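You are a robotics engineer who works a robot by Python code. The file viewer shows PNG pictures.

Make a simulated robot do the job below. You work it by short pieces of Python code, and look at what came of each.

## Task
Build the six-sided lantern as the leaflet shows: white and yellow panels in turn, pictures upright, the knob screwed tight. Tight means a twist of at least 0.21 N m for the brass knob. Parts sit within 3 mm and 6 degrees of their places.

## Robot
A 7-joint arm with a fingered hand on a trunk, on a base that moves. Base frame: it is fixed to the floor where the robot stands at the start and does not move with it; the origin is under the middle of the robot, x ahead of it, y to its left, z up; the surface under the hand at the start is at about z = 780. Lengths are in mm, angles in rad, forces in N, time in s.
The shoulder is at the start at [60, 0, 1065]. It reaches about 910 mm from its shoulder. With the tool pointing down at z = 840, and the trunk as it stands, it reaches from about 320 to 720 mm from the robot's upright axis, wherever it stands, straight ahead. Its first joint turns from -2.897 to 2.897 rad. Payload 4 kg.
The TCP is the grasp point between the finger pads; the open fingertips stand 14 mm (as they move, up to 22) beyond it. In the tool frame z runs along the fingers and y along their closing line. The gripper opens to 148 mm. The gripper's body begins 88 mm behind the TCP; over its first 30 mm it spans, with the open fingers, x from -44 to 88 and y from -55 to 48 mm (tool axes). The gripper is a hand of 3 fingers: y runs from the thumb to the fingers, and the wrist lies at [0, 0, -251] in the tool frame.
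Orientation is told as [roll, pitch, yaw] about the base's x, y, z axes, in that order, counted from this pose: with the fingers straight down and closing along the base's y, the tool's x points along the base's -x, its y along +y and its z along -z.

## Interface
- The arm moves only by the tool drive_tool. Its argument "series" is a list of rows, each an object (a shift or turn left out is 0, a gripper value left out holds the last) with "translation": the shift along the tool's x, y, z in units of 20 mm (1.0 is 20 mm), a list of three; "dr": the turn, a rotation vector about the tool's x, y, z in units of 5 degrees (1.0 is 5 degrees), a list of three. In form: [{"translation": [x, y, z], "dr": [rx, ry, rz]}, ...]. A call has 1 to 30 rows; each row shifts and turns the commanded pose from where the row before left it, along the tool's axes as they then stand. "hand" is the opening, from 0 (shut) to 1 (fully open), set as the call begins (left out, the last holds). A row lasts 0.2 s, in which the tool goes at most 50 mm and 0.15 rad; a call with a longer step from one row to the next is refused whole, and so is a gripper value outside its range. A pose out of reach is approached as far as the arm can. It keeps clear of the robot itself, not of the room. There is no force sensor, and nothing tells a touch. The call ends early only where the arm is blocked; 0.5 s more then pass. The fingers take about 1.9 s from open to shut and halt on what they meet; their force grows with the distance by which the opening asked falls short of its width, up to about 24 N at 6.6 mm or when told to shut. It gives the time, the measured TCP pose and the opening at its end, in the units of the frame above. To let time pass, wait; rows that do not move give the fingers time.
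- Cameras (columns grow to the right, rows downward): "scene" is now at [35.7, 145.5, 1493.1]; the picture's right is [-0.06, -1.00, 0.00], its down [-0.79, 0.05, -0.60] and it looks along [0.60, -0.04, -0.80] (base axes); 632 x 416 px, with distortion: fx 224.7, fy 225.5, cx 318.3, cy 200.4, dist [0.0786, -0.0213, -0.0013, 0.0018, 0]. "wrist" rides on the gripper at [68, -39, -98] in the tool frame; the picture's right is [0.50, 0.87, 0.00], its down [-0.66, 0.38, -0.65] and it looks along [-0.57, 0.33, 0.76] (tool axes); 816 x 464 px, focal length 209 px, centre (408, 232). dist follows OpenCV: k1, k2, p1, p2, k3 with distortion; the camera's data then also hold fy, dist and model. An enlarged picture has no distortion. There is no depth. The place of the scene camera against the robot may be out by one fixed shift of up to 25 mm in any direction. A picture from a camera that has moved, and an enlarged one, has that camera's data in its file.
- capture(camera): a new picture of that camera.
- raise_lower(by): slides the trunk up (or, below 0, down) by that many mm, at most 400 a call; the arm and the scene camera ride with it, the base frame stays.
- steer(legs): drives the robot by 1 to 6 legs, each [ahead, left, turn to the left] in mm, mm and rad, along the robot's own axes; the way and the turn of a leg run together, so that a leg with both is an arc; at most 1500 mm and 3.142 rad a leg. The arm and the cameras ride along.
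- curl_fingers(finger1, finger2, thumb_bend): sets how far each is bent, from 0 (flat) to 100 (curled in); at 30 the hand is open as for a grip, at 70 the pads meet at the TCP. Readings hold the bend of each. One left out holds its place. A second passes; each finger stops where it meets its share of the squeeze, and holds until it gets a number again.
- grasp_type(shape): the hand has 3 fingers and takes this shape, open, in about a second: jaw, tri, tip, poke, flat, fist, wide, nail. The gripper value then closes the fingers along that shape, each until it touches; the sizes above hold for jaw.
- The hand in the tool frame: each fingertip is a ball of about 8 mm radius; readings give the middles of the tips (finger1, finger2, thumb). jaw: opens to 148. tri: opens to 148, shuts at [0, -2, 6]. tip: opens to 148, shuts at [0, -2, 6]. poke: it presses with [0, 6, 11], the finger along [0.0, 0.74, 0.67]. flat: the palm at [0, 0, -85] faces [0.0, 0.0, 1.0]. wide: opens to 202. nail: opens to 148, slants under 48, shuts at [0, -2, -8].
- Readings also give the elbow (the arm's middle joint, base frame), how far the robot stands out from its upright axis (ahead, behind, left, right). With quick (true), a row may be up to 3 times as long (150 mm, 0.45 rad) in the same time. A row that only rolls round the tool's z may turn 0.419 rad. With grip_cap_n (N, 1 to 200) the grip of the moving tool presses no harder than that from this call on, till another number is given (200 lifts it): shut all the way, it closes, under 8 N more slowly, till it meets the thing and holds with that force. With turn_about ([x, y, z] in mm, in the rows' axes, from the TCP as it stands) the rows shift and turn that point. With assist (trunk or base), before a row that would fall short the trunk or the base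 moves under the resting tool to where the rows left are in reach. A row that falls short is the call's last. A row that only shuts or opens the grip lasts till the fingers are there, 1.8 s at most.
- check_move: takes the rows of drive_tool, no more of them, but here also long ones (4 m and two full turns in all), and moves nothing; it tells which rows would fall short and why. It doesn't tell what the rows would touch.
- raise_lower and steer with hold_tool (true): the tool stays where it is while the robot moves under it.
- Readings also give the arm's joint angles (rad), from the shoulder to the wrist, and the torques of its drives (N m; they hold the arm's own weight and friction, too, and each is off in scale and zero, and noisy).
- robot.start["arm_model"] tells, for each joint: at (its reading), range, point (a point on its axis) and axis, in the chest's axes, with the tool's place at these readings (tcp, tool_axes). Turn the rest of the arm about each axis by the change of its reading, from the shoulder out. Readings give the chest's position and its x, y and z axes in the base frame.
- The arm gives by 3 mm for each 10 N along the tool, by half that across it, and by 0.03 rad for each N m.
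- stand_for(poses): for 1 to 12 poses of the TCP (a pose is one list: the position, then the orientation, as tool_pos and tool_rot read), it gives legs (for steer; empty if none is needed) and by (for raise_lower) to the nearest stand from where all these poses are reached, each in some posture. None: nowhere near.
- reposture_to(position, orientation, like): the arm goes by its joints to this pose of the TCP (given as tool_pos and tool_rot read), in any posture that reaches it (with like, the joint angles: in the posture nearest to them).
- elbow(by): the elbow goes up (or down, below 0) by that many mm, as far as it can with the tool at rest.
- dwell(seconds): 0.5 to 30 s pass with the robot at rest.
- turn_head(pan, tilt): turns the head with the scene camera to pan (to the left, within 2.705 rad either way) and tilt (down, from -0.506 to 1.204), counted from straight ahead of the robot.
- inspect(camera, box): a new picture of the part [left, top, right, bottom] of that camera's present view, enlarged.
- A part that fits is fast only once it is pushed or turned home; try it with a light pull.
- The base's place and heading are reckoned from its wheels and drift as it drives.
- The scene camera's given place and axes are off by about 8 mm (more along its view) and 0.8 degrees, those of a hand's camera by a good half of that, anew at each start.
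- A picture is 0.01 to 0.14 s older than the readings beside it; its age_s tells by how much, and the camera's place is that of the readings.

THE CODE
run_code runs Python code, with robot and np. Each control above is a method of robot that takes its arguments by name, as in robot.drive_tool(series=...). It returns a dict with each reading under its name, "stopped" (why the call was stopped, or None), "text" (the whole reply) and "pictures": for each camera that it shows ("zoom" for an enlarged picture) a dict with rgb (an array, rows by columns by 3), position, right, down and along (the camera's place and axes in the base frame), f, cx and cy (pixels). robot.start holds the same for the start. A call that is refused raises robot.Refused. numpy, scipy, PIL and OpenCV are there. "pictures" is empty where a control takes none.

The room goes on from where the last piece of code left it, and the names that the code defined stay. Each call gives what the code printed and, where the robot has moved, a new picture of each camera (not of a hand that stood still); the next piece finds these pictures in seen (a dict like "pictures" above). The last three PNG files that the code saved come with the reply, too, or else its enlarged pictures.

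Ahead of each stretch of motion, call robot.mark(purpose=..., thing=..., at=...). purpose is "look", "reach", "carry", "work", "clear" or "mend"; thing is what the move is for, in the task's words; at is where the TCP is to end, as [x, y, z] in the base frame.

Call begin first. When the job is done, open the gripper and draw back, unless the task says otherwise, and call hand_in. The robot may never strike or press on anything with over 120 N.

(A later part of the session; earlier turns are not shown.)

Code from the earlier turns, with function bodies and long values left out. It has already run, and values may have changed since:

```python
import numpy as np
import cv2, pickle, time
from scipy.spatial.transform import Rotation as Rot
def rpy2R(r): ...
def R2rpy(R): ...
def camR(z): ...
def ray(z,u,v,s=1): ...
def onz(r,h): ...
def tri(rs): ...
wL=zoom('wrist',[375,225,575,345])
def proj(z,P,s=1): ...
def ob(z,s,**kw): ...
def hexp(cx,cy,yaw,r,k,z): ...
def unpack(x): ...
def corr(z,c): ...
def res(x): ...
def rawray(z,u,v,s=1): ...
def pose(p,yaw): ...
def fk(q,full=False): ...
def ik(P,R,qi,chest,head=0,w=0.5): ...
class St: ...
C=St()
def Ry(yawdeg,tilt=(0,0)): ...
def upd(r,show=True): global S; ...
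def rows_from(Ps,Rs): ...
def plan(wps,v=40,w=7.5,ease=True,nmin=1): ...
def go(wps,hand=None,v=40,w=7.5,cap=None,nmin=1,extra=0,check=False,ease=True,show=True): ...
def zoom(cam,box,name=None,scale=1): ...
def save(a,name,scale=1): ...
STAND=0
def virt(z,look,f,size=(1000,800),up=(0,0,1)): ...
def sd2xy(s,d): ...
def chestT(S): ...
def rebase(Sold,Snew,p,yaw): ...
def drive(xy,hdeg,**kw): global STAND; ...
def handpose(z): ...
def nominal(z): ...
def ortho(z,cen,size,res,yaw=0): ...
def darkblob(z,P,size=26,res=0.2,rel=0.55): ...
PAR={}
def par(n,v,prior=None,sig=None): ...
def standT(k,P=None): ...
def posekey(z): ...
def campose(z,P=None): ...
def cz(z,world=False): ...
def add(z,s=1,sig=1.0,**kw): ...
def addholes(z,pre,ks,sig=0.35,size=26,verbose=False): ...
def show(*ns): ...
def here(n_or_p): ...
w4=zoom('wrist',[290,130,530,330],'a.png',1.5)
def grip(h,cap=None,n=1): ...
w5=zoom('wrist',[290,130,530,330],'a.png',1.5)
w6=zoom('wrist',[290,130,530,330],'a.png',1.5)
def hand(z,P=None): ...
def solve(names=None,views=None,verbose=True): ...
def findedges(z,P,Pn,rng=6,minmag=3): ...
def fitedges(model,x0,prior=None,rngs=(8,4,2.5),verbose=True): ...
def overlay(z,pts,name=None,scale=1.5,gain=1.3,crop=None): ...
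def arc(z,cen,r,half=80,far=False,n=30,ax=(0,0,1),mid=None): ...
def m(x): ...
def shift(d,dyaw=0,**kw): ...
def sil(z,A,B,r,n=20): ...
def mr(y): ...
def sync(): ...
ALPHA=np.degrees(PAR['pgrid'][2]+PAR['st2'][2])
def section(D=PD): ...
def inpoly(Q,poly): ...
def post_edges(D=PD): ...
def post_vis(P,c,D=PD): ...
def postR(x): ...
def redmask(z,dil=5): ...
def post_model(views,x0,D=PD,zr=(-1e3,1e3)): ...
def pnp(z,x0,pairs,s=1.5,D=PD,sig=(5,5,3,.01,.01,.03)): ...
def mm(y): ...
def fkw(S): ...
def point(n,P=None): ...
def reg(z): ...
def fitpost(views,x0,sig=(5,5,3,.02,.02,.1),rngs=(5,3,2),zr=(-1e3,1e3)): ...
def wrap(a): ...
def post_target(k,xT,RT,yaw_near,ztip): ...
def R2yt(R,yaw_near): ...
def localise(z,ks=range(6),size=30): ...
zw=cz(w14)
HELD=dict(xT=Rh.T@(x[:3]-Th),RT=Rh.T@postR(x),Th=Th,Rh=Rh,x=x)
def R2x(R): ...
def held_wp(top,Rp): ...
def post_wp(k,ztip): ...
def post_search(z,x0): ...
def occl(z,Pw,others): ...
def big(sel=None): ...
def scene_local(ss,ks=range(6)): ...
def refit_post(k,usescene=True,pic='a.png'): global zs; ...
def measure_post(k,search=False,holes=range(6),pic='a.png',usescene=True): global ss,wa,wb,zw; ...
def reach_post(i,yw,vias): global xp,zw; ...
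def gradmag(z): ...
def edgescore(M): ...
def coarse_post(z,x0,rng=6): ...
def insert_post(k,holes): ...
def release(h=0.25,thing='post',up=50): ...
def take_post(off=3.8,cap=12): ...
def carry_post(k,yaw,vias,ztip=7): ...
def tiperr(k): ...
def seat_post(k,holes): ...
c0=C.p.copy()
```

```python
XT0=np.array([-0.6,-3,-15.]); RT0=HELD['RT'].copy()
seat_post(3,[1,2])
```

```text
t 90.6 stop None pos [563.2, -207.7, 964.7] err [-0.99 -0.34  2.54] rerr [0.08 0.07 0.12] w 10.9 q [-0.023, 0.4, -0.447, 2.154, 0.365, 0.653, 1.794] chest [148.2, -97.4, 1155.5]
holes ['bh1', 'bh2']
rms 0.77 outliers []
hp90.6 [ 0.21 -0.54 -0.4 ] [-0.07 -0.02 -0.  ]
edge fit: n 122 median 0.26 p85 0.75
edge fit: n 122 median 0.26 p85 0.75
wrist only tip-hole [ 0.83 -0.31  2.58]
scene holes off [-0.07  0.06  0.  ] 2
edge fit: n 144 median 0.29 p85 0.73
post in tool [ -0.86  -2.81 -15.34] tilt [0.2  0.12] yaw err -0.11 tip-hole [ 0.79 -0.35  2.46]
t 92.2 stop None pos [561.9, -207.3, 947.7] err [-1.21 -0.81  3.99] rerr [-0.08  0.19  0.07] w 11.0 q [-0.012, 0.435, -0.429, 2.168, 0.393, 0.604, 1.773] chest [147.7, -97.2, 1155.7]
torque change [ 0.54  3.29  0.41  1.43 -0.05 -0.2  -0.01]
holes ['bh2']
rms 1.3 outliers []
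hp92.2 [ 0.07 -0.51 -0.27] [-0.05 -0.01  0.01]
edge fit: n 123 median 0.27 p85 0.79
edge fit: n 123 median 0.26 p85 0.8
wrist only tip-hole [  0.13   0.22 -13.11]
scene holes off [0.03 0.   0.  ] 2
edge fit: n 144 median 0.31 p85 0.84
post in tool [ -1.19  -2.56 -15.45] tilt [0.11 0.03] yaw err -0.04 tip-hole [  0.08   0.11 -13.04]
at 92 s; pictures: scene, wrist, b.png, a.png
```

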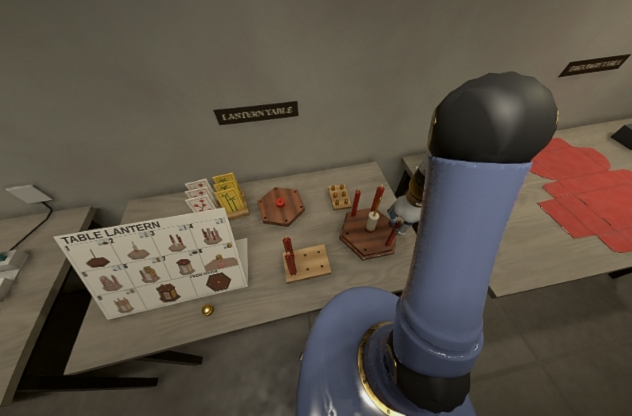

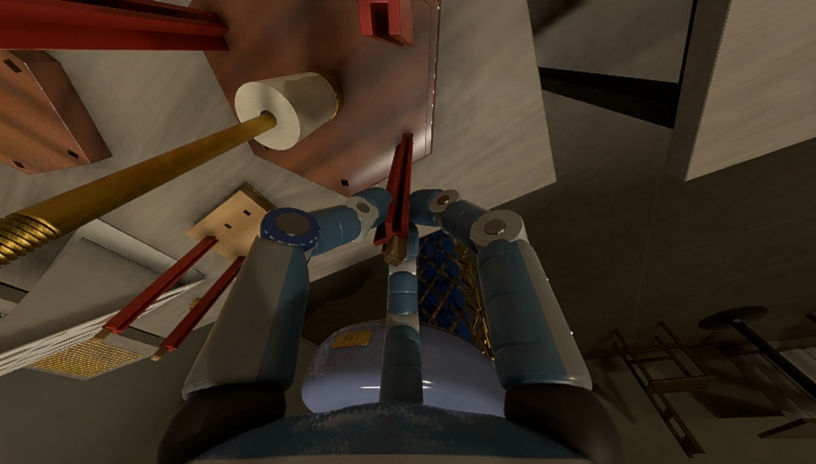

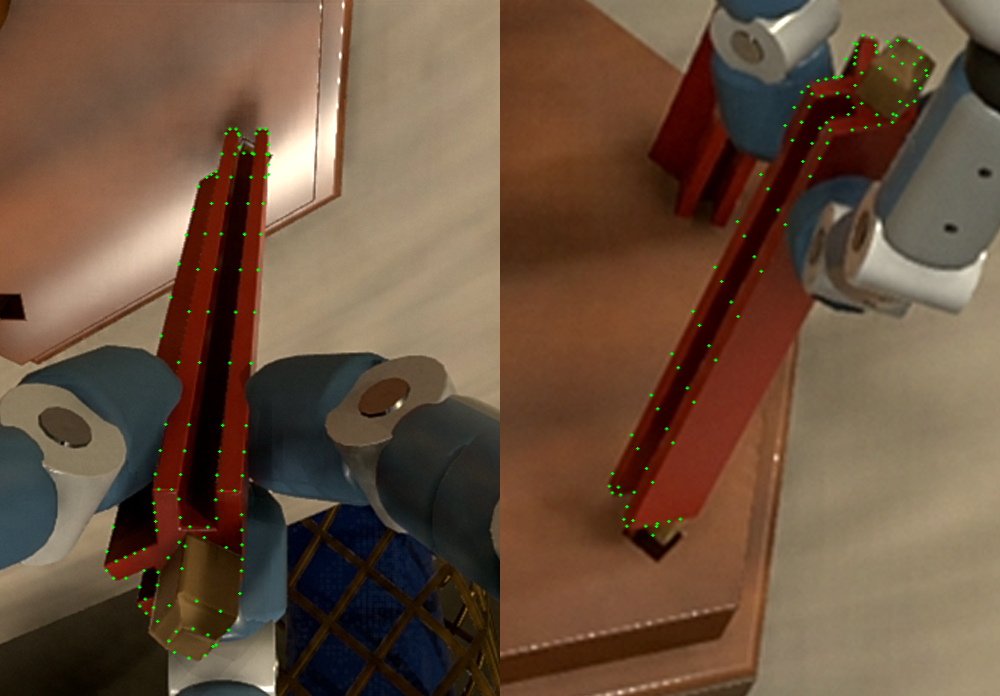

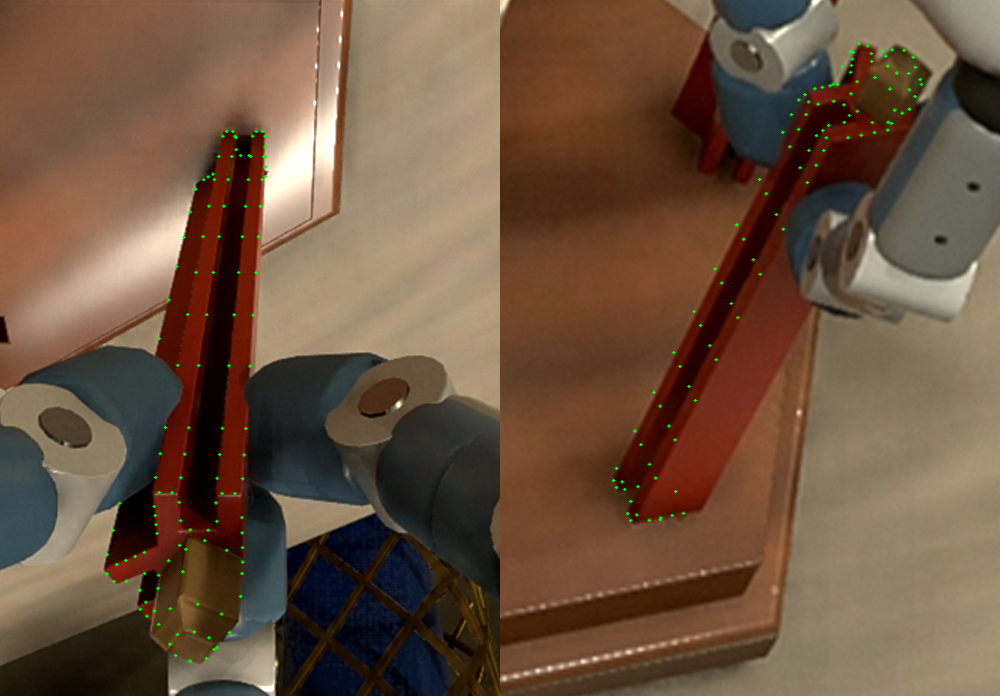

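```python
release()
c0=C.p.copy()
reach_post(5,ALPHA-90,[(c0+[0,0,52],C.yaw),([530,-130,1018],-195,(0,0)),([530,40,1020],-125)])
go([([540,140,1000],-72),([540,20,1012],0),([548,-116,990],69.5),([548,-116,945],69.5)],check=True)
go([([540,140,1000],-72),([540,20,1012],0),([548,-116,990],75),([548,-116,945],75)],check=True)
```

```text
width 37.8
t 99.5 stop None pos [536.8, 155.7, 986.3] err [-1.94 -2.47  1.03] rerr [-0.13  0.09  0.17] w 33.1 q [-0.518, 0.412, 0.126, 1.983, -0.072, 0.754, 0.545] chest [148.0, -97.2, 1155.5]
coarse -2.8 -0.8 2.21
edge fit: n 126 median 0.25 p85 0.69
post-pred [-2.59 -0.9   0.18] [ 0.02 -0.03  9.9 ] in tool [ 2.35 -4.47 37.26]
23 rows: every row is in reach
fingertips at the last pose, as now bent (base frame): [[528.0, -133.0, 940.0], [543.0, -92.0, 940.0], [570.0, -126.0, 940.0]]
24 rows: every row is in reach
fingertips at the last pose, as now bent (base frame): [[530.0, -135.0, 940.0], [541.0, -93.0, 940.0], [571.0, -124.0, 940.0]]
at 99 s; pictures: scene, wrist, a.png
```

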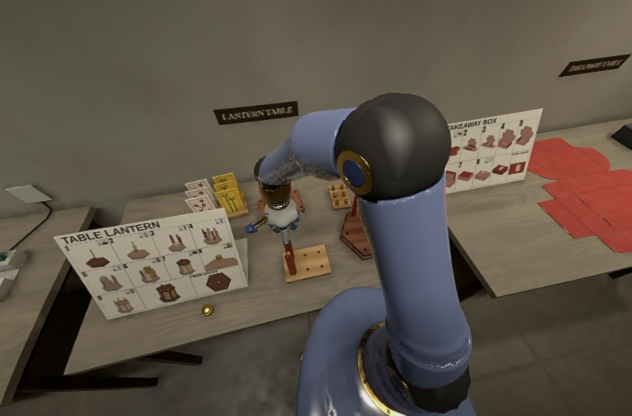

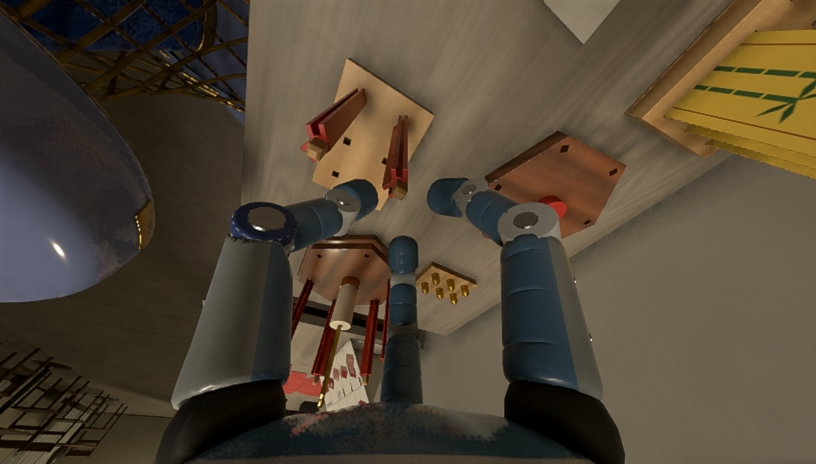

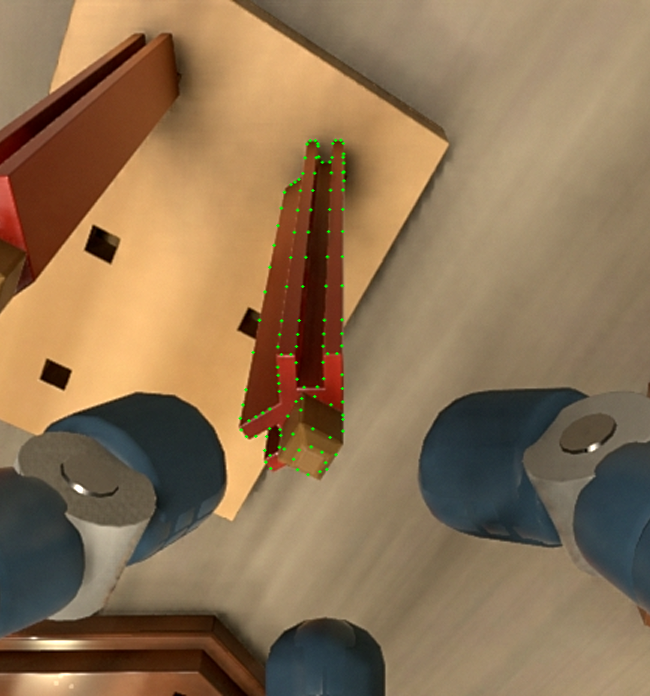

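```python
p=here('p2'); u=np.array([np.cos(np.radians(ALPHA)),np.sin(np.radians(ALPHA)),0]); tg=C.p+p-here('p5')
robot.mark(purpose='reach',thing='post',at=[float(tg[0]),float(tg[1]),936])
go([(tg,C.yaw)],v=25)
def look_post(i):
    global xp,zw
    p=here(f'p{i}'); wa=zoom('wrist',[310,80,490,255]); reg(wa); zw=cz(wa); Th,Rh=hand(wa)
    x0=np.r_[p-[0,0,14],0,0,np.radians(ALPHA)]; xp=coarse_post(zw,x0)
    xp,m_=fitpost([zw],xp,sig=(5,5,1,.002,.002,.02),rngs=(5,3,2)); print('post-pred',xp[:3]-x0[:3],np.degrees(xp[3:]),'in tool',Rh.T@(xp[:3]-Th))
    HELD.update(Th=Th,Rh=Rh,cp=C.p.copy(),cR=C.R.copy())
    overlay(zw,[a[1] for a in m_(xp)],'a.png',1.5,1.6,crop=(300,0,950,696))
look_post(2)
```

```text
t 100.4 stop None pos [482.4, 147.1, 986.3] err [-2.22 -1.77  1.03] rerr [-0.11 -0.02  0.17] w 33.1 q [-0.565, 0.302, 0.143, 2.162, -0.066, 0.681, 0.613] chest [148.1, -97.2, 1155.5]
coarse -2.8 -0.4 2.14
edge fit: n 126 median 0.28 p85 0.63
post-pred [-2.87 -0.24  0.53] [0.01 0.01 9.9 ] in tool [ 2.47 -5.13 36.7 ]
at 100 s; pictures: scene, wrist, a.png
```

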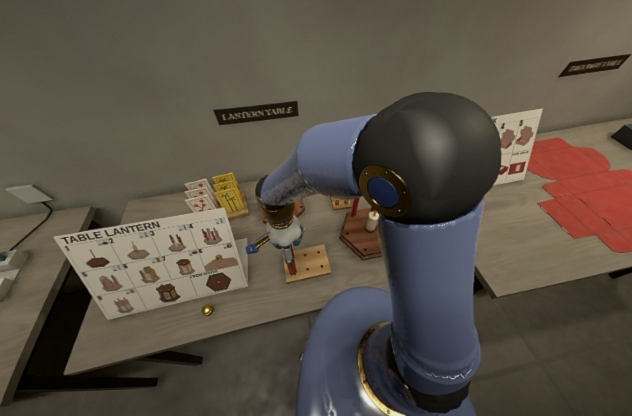

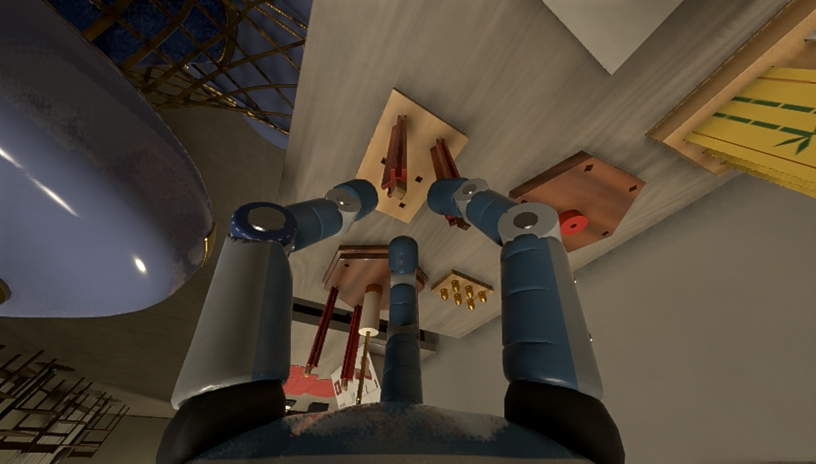

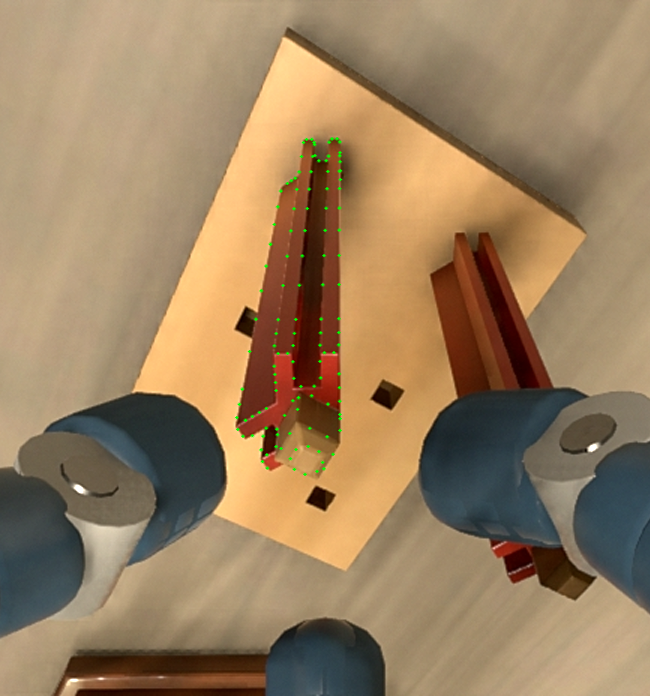

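```python
take_post(3.4)
carry_post(2,69,[[482,140,995],[505,20,1012]])
measure_post(2,search=True,holes=[1])
```

```text
t 103.1 stop None pos [480.7, 150.5, 934.9] err [-1.82 -0.56  0.33] rerr [-0.01  0.06  0.29] w 12.0 q [-0.593, 0.426, 0.127, 2.183, -0.099, 0.538, 0.646] chest [148.1, -97.2, 1155.5]
[[11.9, 7.8, 4.6], [-12.1, 7.4, 4.4], [0.1, -10.8, 6.6]] [67.0, 67.0, 68.0]
edge fit: n 112 median 0.33 p85 0.86
lifted: in tool [ -0.49   1.31 -15.16] [ 1.32 -2.17 -0.29]
using the usual pose
t 109.2 stop None pos [545.5, -117.9, 969.4] err [-1.57 -1.24  0.73] rerr [-0.29  0.1   0.24] w 11.9 q [0.26, 0.262, 0.185, 2.307, -0.098, 0.532, -2.759] chest [148.3, -97.3, 1155.5]
holes ['bh1']
rms 0.71 outliers []
hp109.2 [ 0.11 -0.26 -0.1 ] [-0.03 -0.01 -0.01]
edge fit: n 122 median 0.19 p85 0.59
edge fit: n 118 median 0.19 p85 0.61
wrist only tip-hole [-1.78  2.11  7.05]
scene holes off [-0.08 -0.09  0.  ] 1
edge fit: n 132 median 0.21 p85 0.61
post in tool [ -0.84  -0.41 -15.17] tilt [ 0.99 -0.36] yaw err -0.95 tip-hole [-1.83  2.04  7.07]
at 109 s; pictures: scene, wrist, a.png
```

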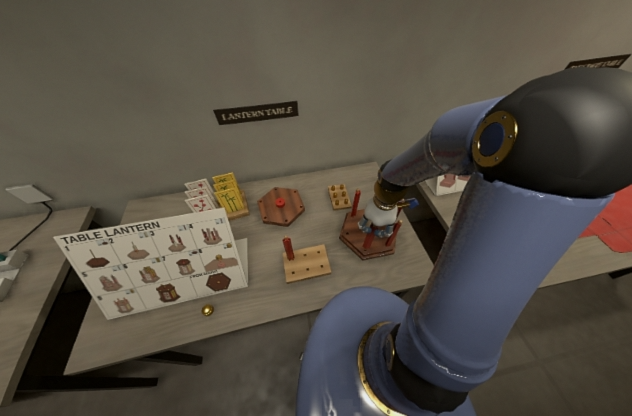

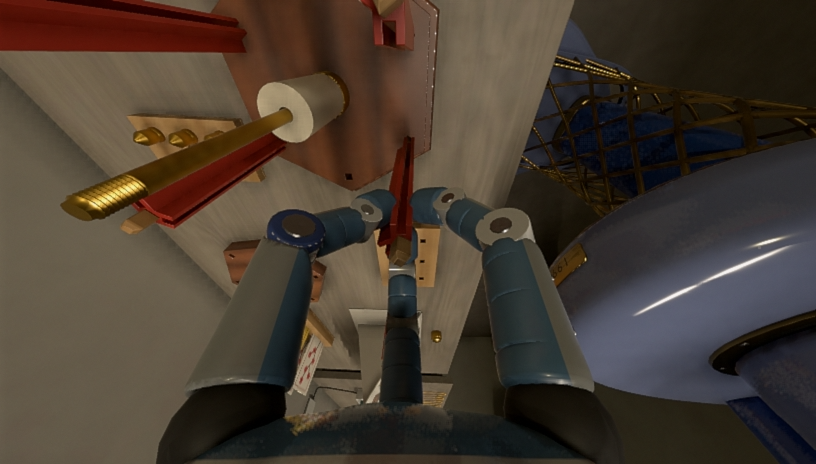

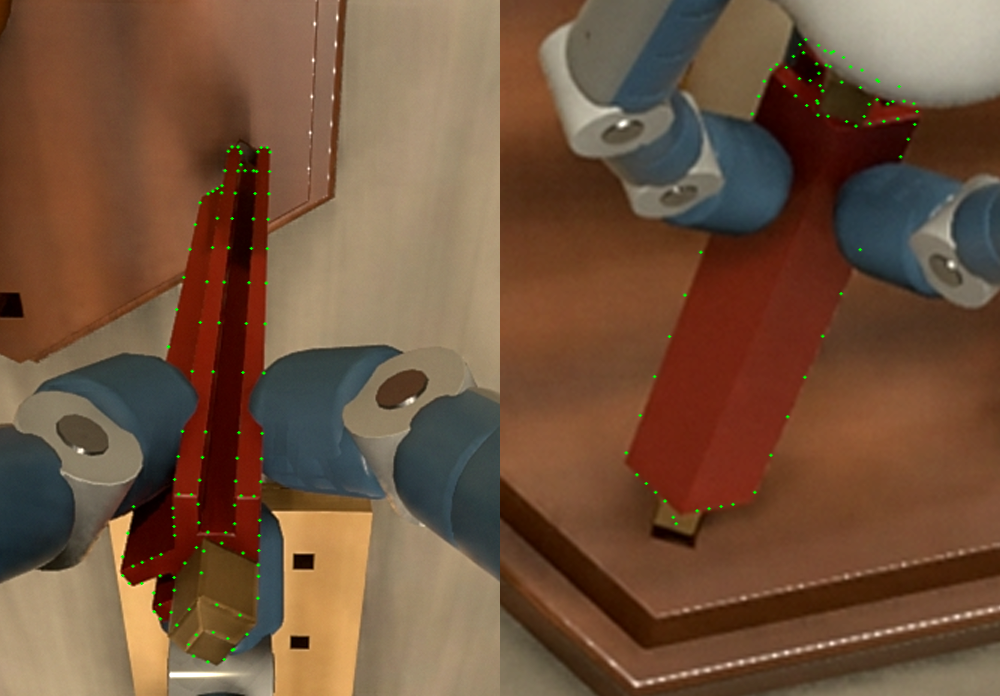

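```python
seat_post(2,[1])
```

```text
t 110.0 stop None pos [548.1, -117.4, 965.9] err [-1.76 -1.27  1.26] rerr [-0.1  -0.27  0.04] w 11.9 q [0.239, 0.278, 0.176, 2.302, -0.127, 0.525, -2.735] chest [148.2, -97.3, 1155.5]
holes ['bh1']
rms 0.83 outliers []
hp110.0 [-0.03 -0.29 -0.16] [-0.03  0.01 -0.  ]
edge fit: n 119 median 0.2 p85 0.88
edge fit: n 119 median 0.2 p85 0.77
wrist only tip-hole [0.61 0.65 4.34]
scene holes off [-0.14 -0.07  0.  ] 1
edge fit: n 132 median 0.23 p85 0.66
post in tool [ -0.98  -0.34 -14.99] tilt [ 0.16 -0.35] yaw err -0.2 tip-hole [0.6  0.74 4.11]
t 112.0 stop None pos [549.3, -117.4, 947.9] err [-0.89 -0.95  3.36] rerr [-0.03 -0.22  0.41] w 12.4 q [0.187, 0.33, 0.119, 2.3, -0.119, 0.476, -2.752] chest [146.7, -94.6, 1155.1]
torque change [-0.4   1.94 -0.01  1.01 -0.01  0.13 -0.01]
holes ['bh1']
rms 1.42 outliers []
hp112.0 [ 0.4  -0.48 -0.14] [-0.04 -0.03 -0.03]
edge fit: n 121 median 0.21 p85 0.61
edge fit: n 121 median 0.2 p85 0.61
wrist only tip-hole [  0.01   0.11 -12.37]
scene holes off [ 0.11 -0.03  0.  ] 1
edge fit: n 135 median 0.22 p85 0.49
post in tool [ -1.13  -0.3  -15.71] tilt [-0.02  0.2 ] yaw err 0.09 tip-hole [  0.01   0.2  -12.59]
at 112 s; pictures: scene, wrist, b.png, a.png
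```

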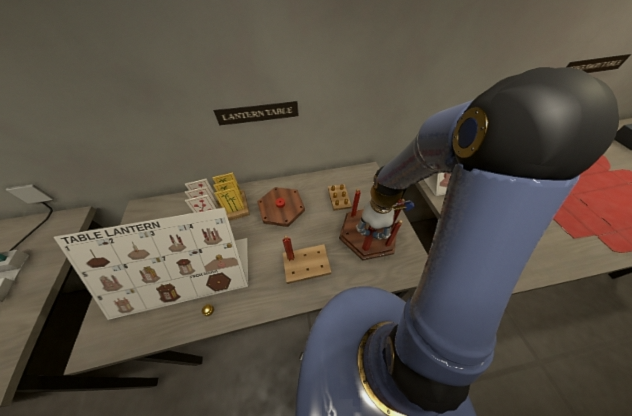

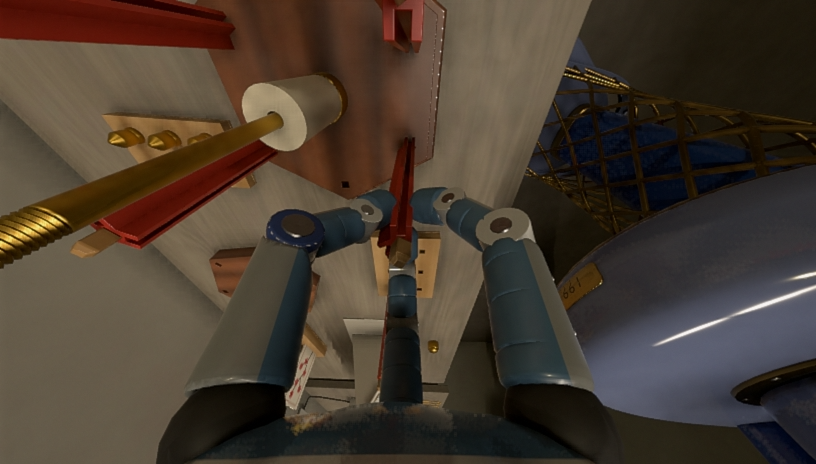

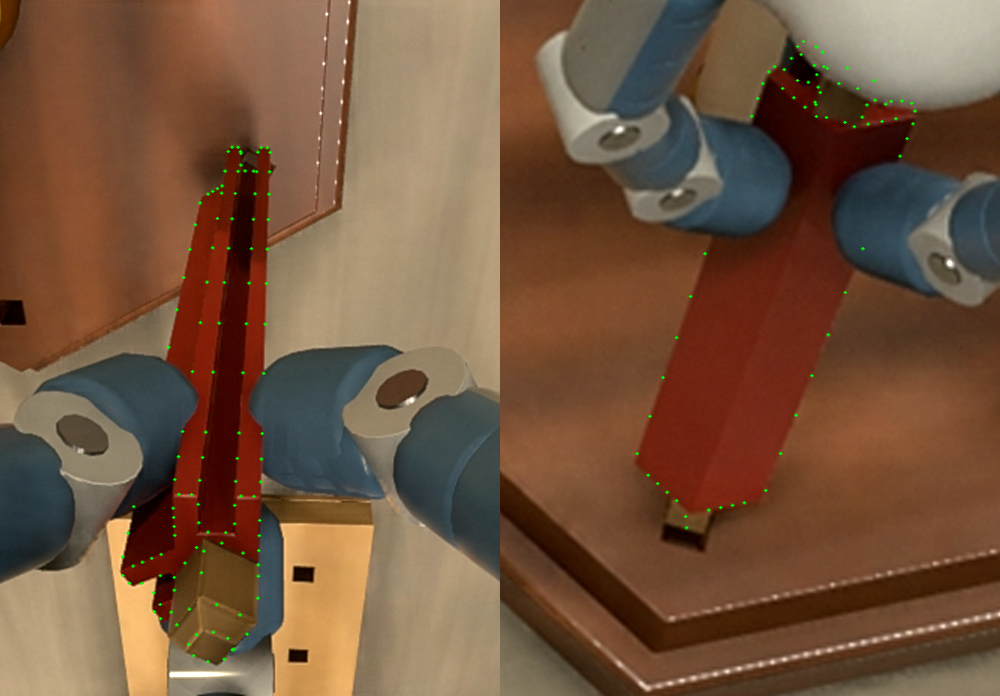

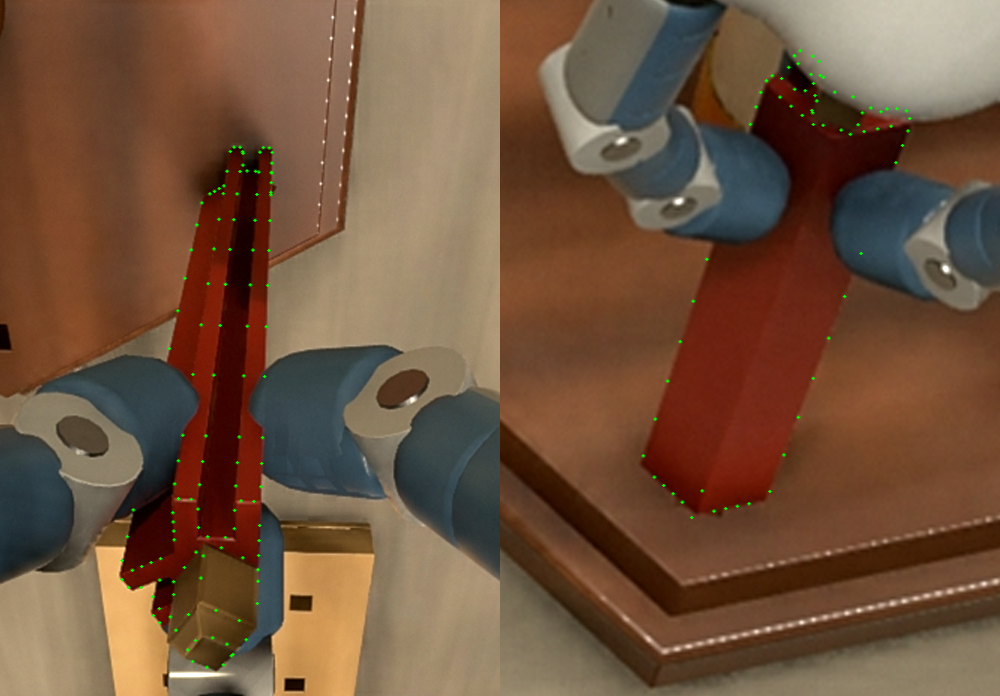

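```python
release()
c0=C.p.copy()
reach_post(5,ALPHA-90,[(c0+[0,0,52],C.yaw),([542,10,1020],0,(0,0))])
```

```text
width 35.8
t 119.3 stop None pos [537.8, 158.0, 987.2] err [-0.94 -0.17  1.93] rerr [-0.22  0.25 -0.  ] w 34.0 q [-0.621, 0.414, 0.01, 1.976, -0.007, 0.757, 0.496] chest [146.9, -94.6, 1155.0]
coarse -1.6 0.0 2.0
edge fit: n 126 median 0.31 p85 0.7
post-pred [-1.55 -0.18  0.45] [ 0.17 -0.05 10.  ] in tool [ 0.78 -4.   37.3 ]
at 119 s; pictures: scene, wrist, a.png
```

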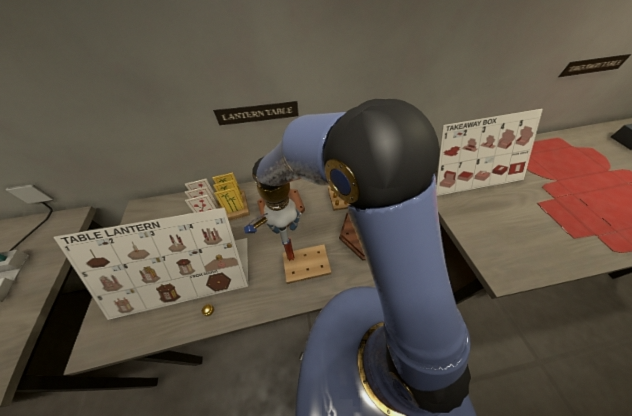

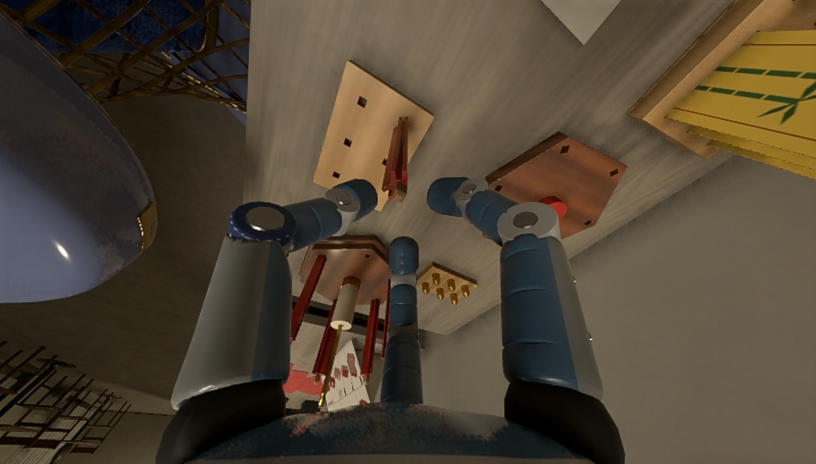

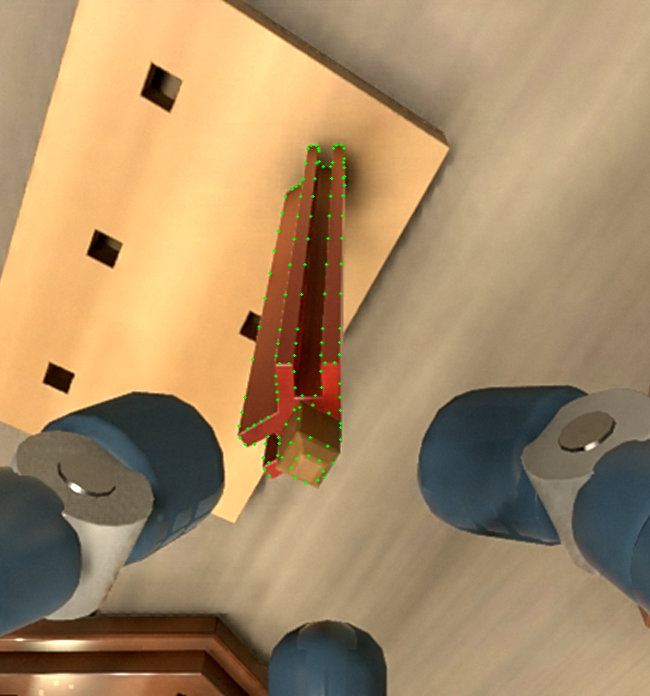

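```python
def lantern_post(k): return np.r_[here(f'bh{k}')+[0,0,150.9],0,0,np.radians(np.degrees(PAR['base'][2]+(PAR[f'st{STAND}'][2]))+60*k)]
def localise_posts(z,ks,rng=5,pic=None):
    """hand pose of this moment from the posts that stand in the base"""
    zc=cz(z); P,t=post_edges(); A=[];B=[]
    for k in ks:
        x=lantern_post(k); R=postR(x); v=post_vis(P,R.T@(zc['position']-x[:3])); Pw=P@R.T+x[:3]; q=proj(zc,Pw).astype(int); H,W=z['rgb'].shape[:2]
        v&=(q[:,0]>3)&(q[:,0]<W-3)&(q[:,1]>3)&(q[:,1]<H-3); v&=redmask(z,8)[np.clip(q[:,1],0,H-1),np.clip(q[:,0],0,W-1)]>0
        A.append(Pw[v]);B.append(Pw[v]+.2*t[v]@R.T)
    A=np.vstack(A);B=np.vstack(B); g=np.arange(-rng,rng+.01,0.5)
    sc=np.array([[edgescore([(zc,A+[a,b,0],B+[a,b,0])]) for b in g] for a in g]); i,j=np.unravel_index(sc.argmax(),sc.shape)
    c0=zc['position']
    def m(y): M=Rot.from_rotvec(y[3:]).as_matrix(); return [(zc,(A-c0)@M.T+c0+y[:3],(B-c0)@M.T+c0+y[:3])]
    y=fitedges(m,[g[i],g[j],0,0,0,0],prior=lambda y:np.r_[y[2]/1.,y[3:]/0.0008],rngs=(3,2,1.5))
    if pic: overlay(zc,[m(y)[0][1]],pic,1.5,1.5)
    e=PAR[posekey(z)]; PAR[posekey(z)]=np.r_[e[:3]-y[:3],e[3:]-y[3:]]; print(posekey(z),PAR[posekey(z)][:3],np.degrees(PAR[posekey(z)][3:]))
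_localise=localise
def localise(z,ks=range(6),size=30): localise_posts(z,[0,2,3,5],pic='c.png')
take_post(3.4)
XT0=np.array([-0.8,-2,-15.])
carry_post(1,9,[[540,148,995],[580,40,1010]])
measure_post(1,search=True,holes=[])
```

```text
t 122.1 stop None pos [535.7, 157.3, 934.5] err [-2.19 -1.47  0.51] rerr [-0.26 -0.16  0.06] w 10.9 q [-0.627, 0.518, 0.009, 2.012, -0.017, 0.609, 0.501] chest [147.0, -94.5, 1155.0]
[[9.2, 6.9, 6.3], [-10.9, 6.6, 5.1], [-0.1, -13.1, 5.7]] [68.0, 68.0, 67.0]
edge fit: n 117 median 0.34 p85 0.88
lifted: in tool [ -2.38  -0.89 -15.73] [ 0.6  -0.24  3.21]
t 126.8 stop None pos [614.2, -61.8, 968.7] err [-2.43 -1.67  0.68] rerr [-0.36  0.03  0.15] w 10.1 q [0.086, 0.435, 0.199, 2.03, -0.194, 0.681, -1.522] chest [147.1, -94.6, 1155.0]
edge fit: n 145 median 0.25 p85 1.0
hp126.8 [ 0.03 -0.21  0.36] [-0.01 -0.01  0.08]
edge fit: n 120 median 0.19 p85 0.56
edge fit: n 121 median 0.19 p85 0.58
wrist only tip-hole [-1.22 -2.34  8.3 ]
edge fit: n 140 median 0.2 p85 0.52
post in tool [ -2.    -2.19 -15.86] tilt [ 0.37 -0.03] yaw err 0.75 tip-hole [-1.23 -2.32  8.23]
at 127 s; pictures: scene, wrist, c.png, a.png
```

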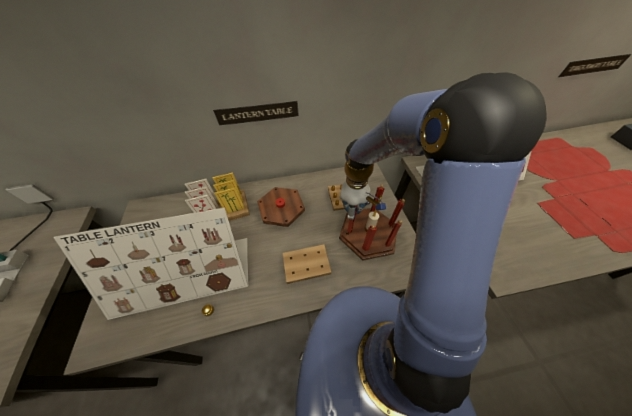

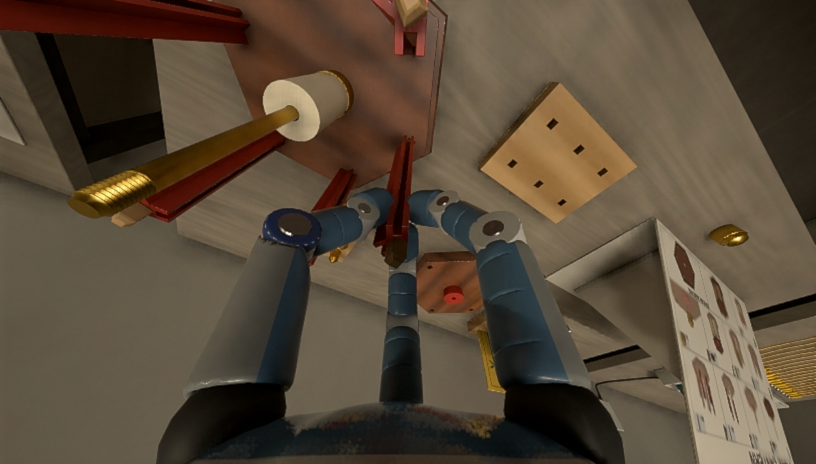

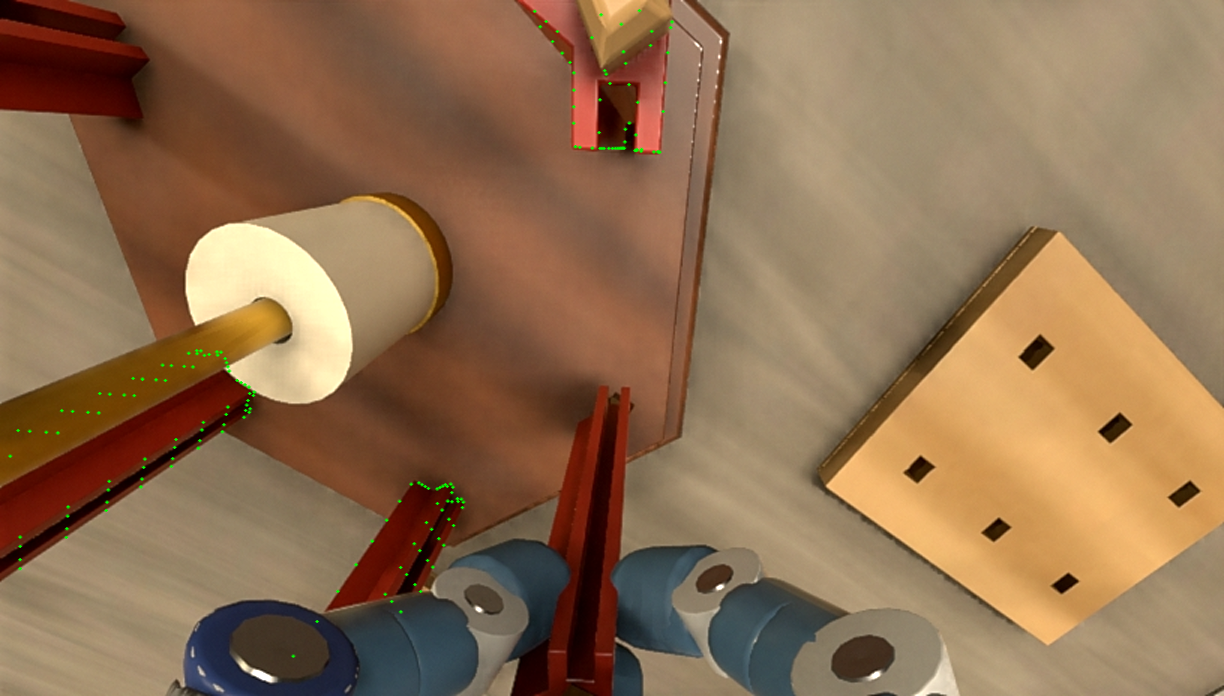

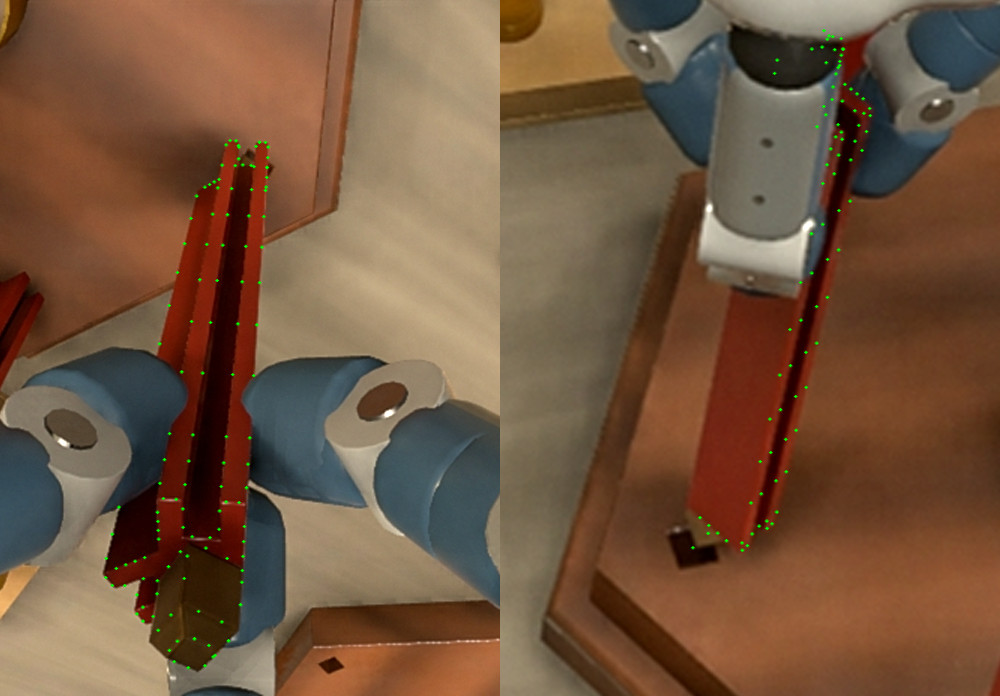

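```python
def localise(z,ks=range(6),size=30): localise_posts(z,[0,2,3,5])
seat_post(1,[])
```

```text
t 127.6 stop None pos [618.5, -58.0, 963.2] err [ 0.56 -1.18  0.41] rerr [ 0.09 -0.09  0.15] w 10.1 q [0.049, 0.447, 0.166, 2.021, -0.18, 0.672, -1.517] chest [147.7, -96.7, 1154.0]
edge fit: n 160 median 0.32 p85 1.06
hp127.6 [-0.68 -1.15  0.69] [-0.06 -0.01  0.15]
edge fit: n 117 median 0.18 p85 0.51
edge fit: n 116 median 0.18 p85 0.51
wrist only tip-hole [1.27 0.88 2.94]
scene holes off [0.05 0.29 0.  ] 1
edge fit: n 137 median 0.18 p85 0.51
post in tool [ -1.96  -2.37 -16.01] tilt [ 0.41 -0.12] yaw err -0.37 tip-hole [1.27 0.87 2.96]
t 129.4 stop None pos [616.3, -57.6, 945.6] err [-0.66 -0.95  1.77] rerr [-0.12 -0.28  0.  ] w 10.1 q [0.033, 0.48, 0.154, 2.033, -0.202, 0.63, -1.491] chest [147.2, -96.6, 1154.1]
torque change [-0.64  2.84 -0.37  1.51  0.01 -0.09  0.03]
edge fit: n 133 median 0.26 p85 1.17
hp129.4 [-0.75 -0.79  1.47] [-0.06  0.    0.05]
edge fit: n 120 median 0.19 p85 0.62
edge fit: n 120 median 0.19 p85 0.63
wrist only tip-hole [ -0.51  -0.35 -12.2 ]
edge fit: n 141 median 0.21 p85 0.64
post in tool [ -2.35  -2.18 -16.19] tilt [-0.16  0.14] yaw err -0.58 tip-hole [ -0.47  -0.31 -12.31]
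at 129 s; pictures: scene, wrist, b.png, a.png
```

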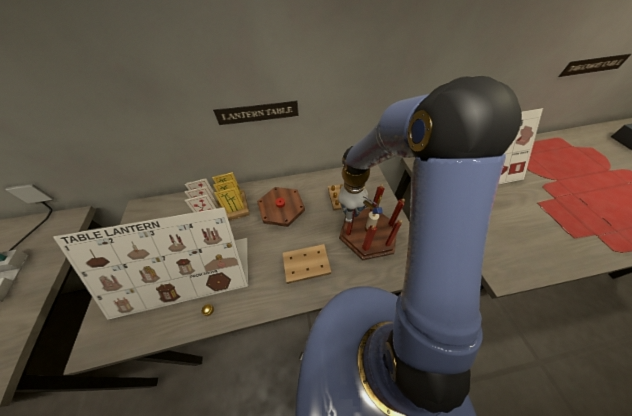

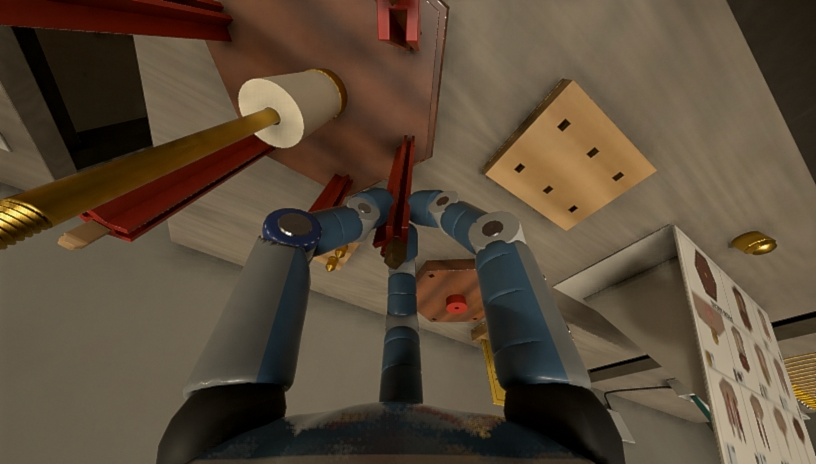

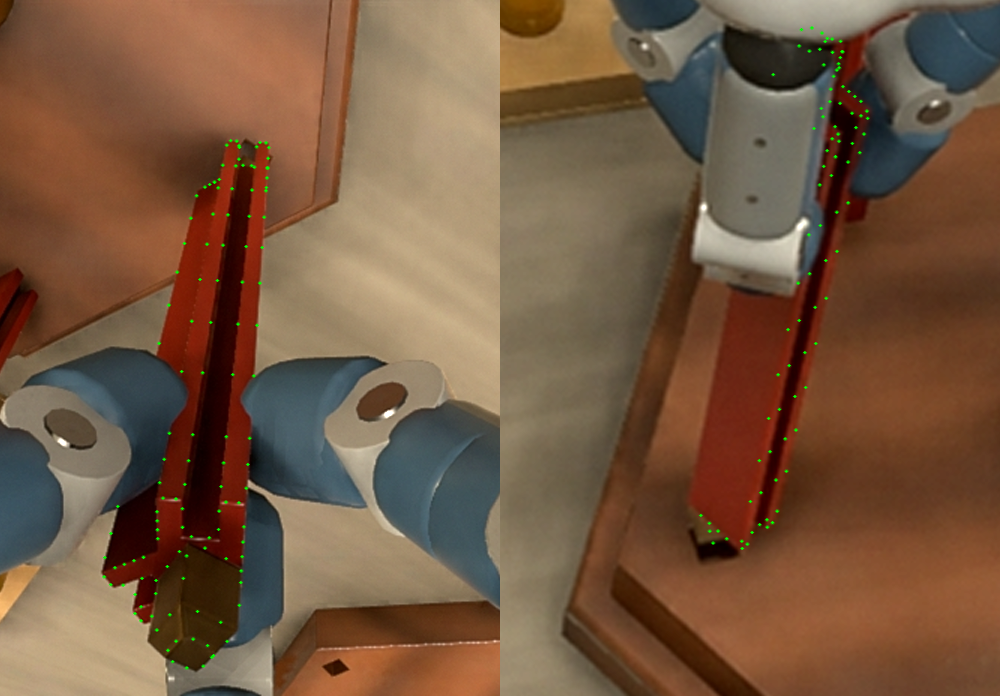

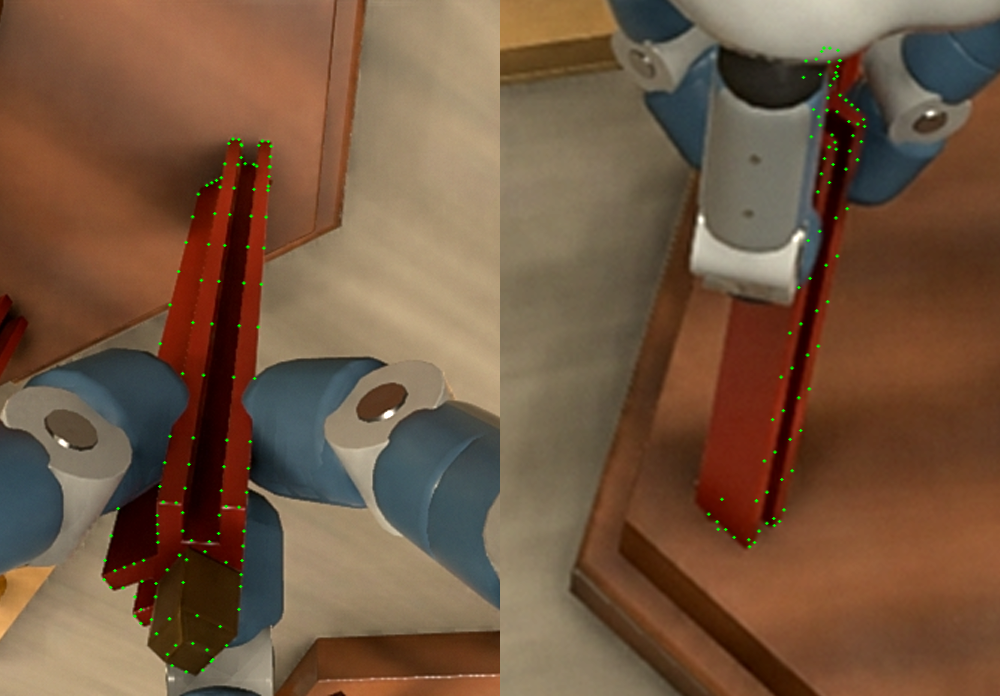

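```python
def planeview(z,o,ex,ey,w,h,res):
    M=camR(z).T@np.c_[ex*res,ey*res,o-z['position']]; K=np.array([[z['f'],0,z['cx']-.5],[0,z['f'],z['cy']-.5],[0,0,1]])
    return cv2.warpPerspective(z['rgb'],K@M,(int(w/res),int(h/res)),flags=cv2.INTER_CUBIC|cv2.WARP_INVERSE_MAP)
PAN={}
ex=np.mean([PAR[a+'r']-PAR[a+'l'] for a in('y0','y1','y2','w1','w2')],0); ex[2]=0; print('width',np.linalg.norm(ex)); ex/=np.linalg.norm(ex)
for a in('w0','w1','w2','y0','y1','y2'): PAN[a]=PAR[a+'r']-38*ex; print(a,PAN[a])
tiles=[]
for z,a in[(wL,'w0'),(w4,'w0'),(w4,'w1'),(w5,'w0'),(w5,'w1'),(w6,'w0'),(w6,'w1'),(w6,'w2'),(wL,'y0'),(w6,'y2')]:
    zc=cz(z,True); n=np.cross([0,0,1],ex); print(a,'camera side (+ is back)',round(float((zc['position']-PAN[a])@n)))
    tiles.append(planeview(zc,PAN[a]-45*ex+[0,0,8],ex,np.array([0,0,-1.]),90,160,0.6))
save(np.clip(np.hstack(tiles)*1.4,0,255).astype(np.uint8),'a.png')
zz=zoom('wrist',[420,280,600,420],'b.png',1.5)
```

```text
width 76.82426152645955
w0 [732.81 485.16 933.22]
w1 [773.55 496.95 932.97]
w2 [813.31 509.25 933.15]
y0 [760.77 389.57 933.18]
y1 [801.14 401.59 933.27]
y2 [841.15 413.6  933.18]
w0 camera side (+ is back) -514
w0 camera side (+ is back) 92
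w1 camera side (+ is back) 50
w0 camera side (+ is back) 97
w1 camera side (+ is back) 54
w0 camera side (+ is back) -91
w1 camera side (+ is back) -133
w2 camera side (+ is back) -175
y0 camera side (+ is back) -514
y2 camera side (+ is back) -174
at 129 s; pictures: a.png, b.png
```

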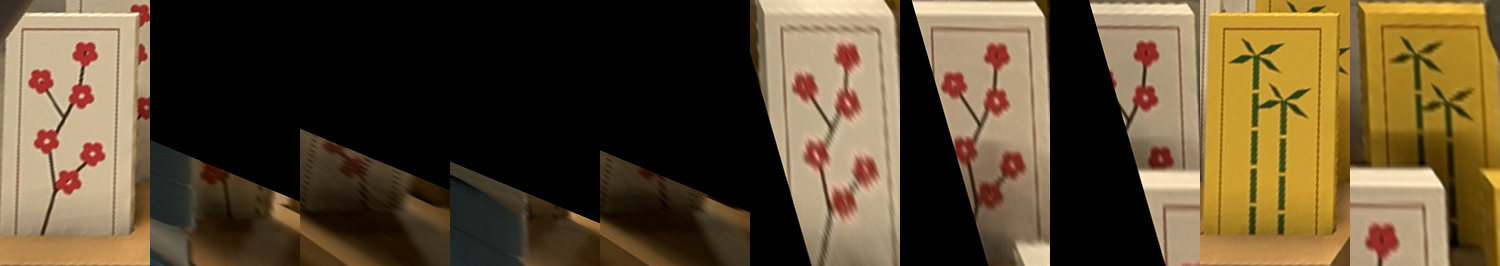

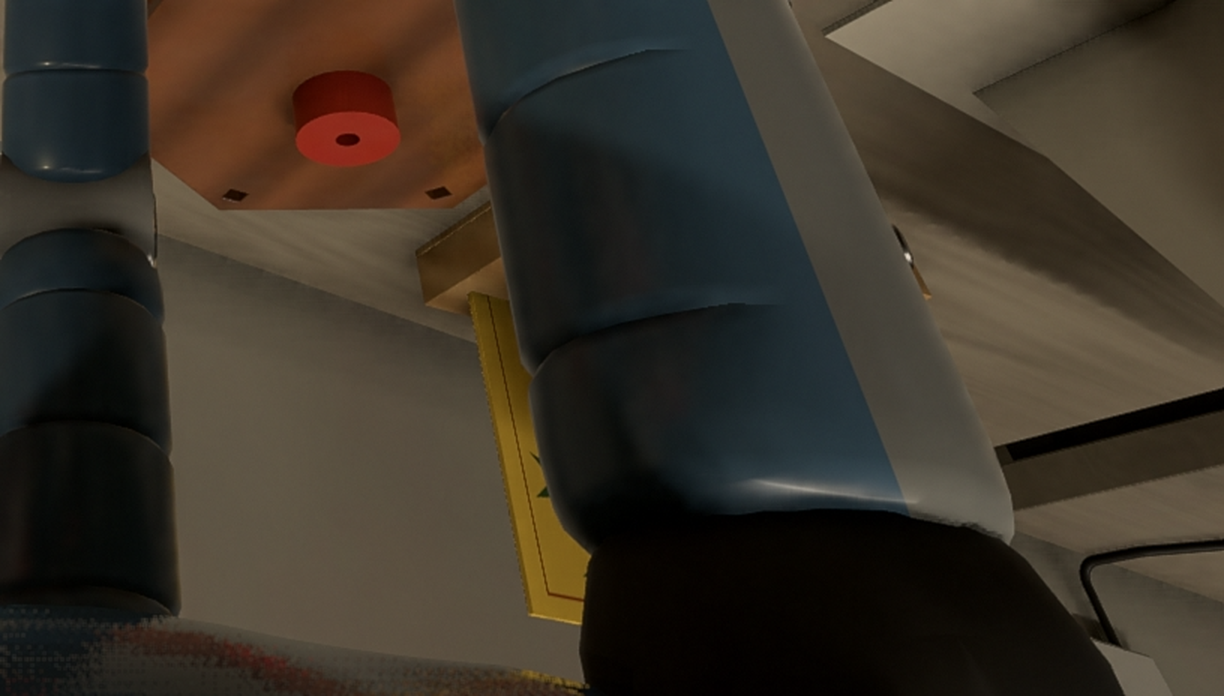

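```python
release()
c0=C.p.copy()
robot.mark(purpose='reach',thing='white panel',at=[733,485,960])
go([(c0+[0,0,52],C.yaw),([655,-20,1065],-45,(0,0))],hand=0.16,v=34)
sE=zoom('scene',[315,175,435,265],'a.png',2)
Rs,ts=standT(STAND); xy=(Rs@np.r_[sd2xy(152,-163),0]+ts)[:2]; print(xy)
drive(xy,0.5)
```

```text
width 36.1
t 133.9 stop None pos [653.3, -19.5, 1067.5] err [-1.7  0.5  2.5] rerr [-0.12  0.28  0.31] w 24.5 q [-0.098, 0.377, 0.054, 1.738, -0.024, 1.031, -0.606] chest [147.6, -96.5, 1154.0]
[179.54 185.34]
t 136.2 stop None pos [688.7, 262.3, 1067.2] err [-0.16 -2.58  2.4 ] rerr [0.   0.32 0.48] w 24.5 q [-0.098, 0.377, 0.054, 1.738, -0.024, 1.03, -0.609] chest [180.8, 192.9, 1153.8]
robot [184.6, 194.3, 0.013] None
at 136 s; pictures: scene, wrist, a.png
```

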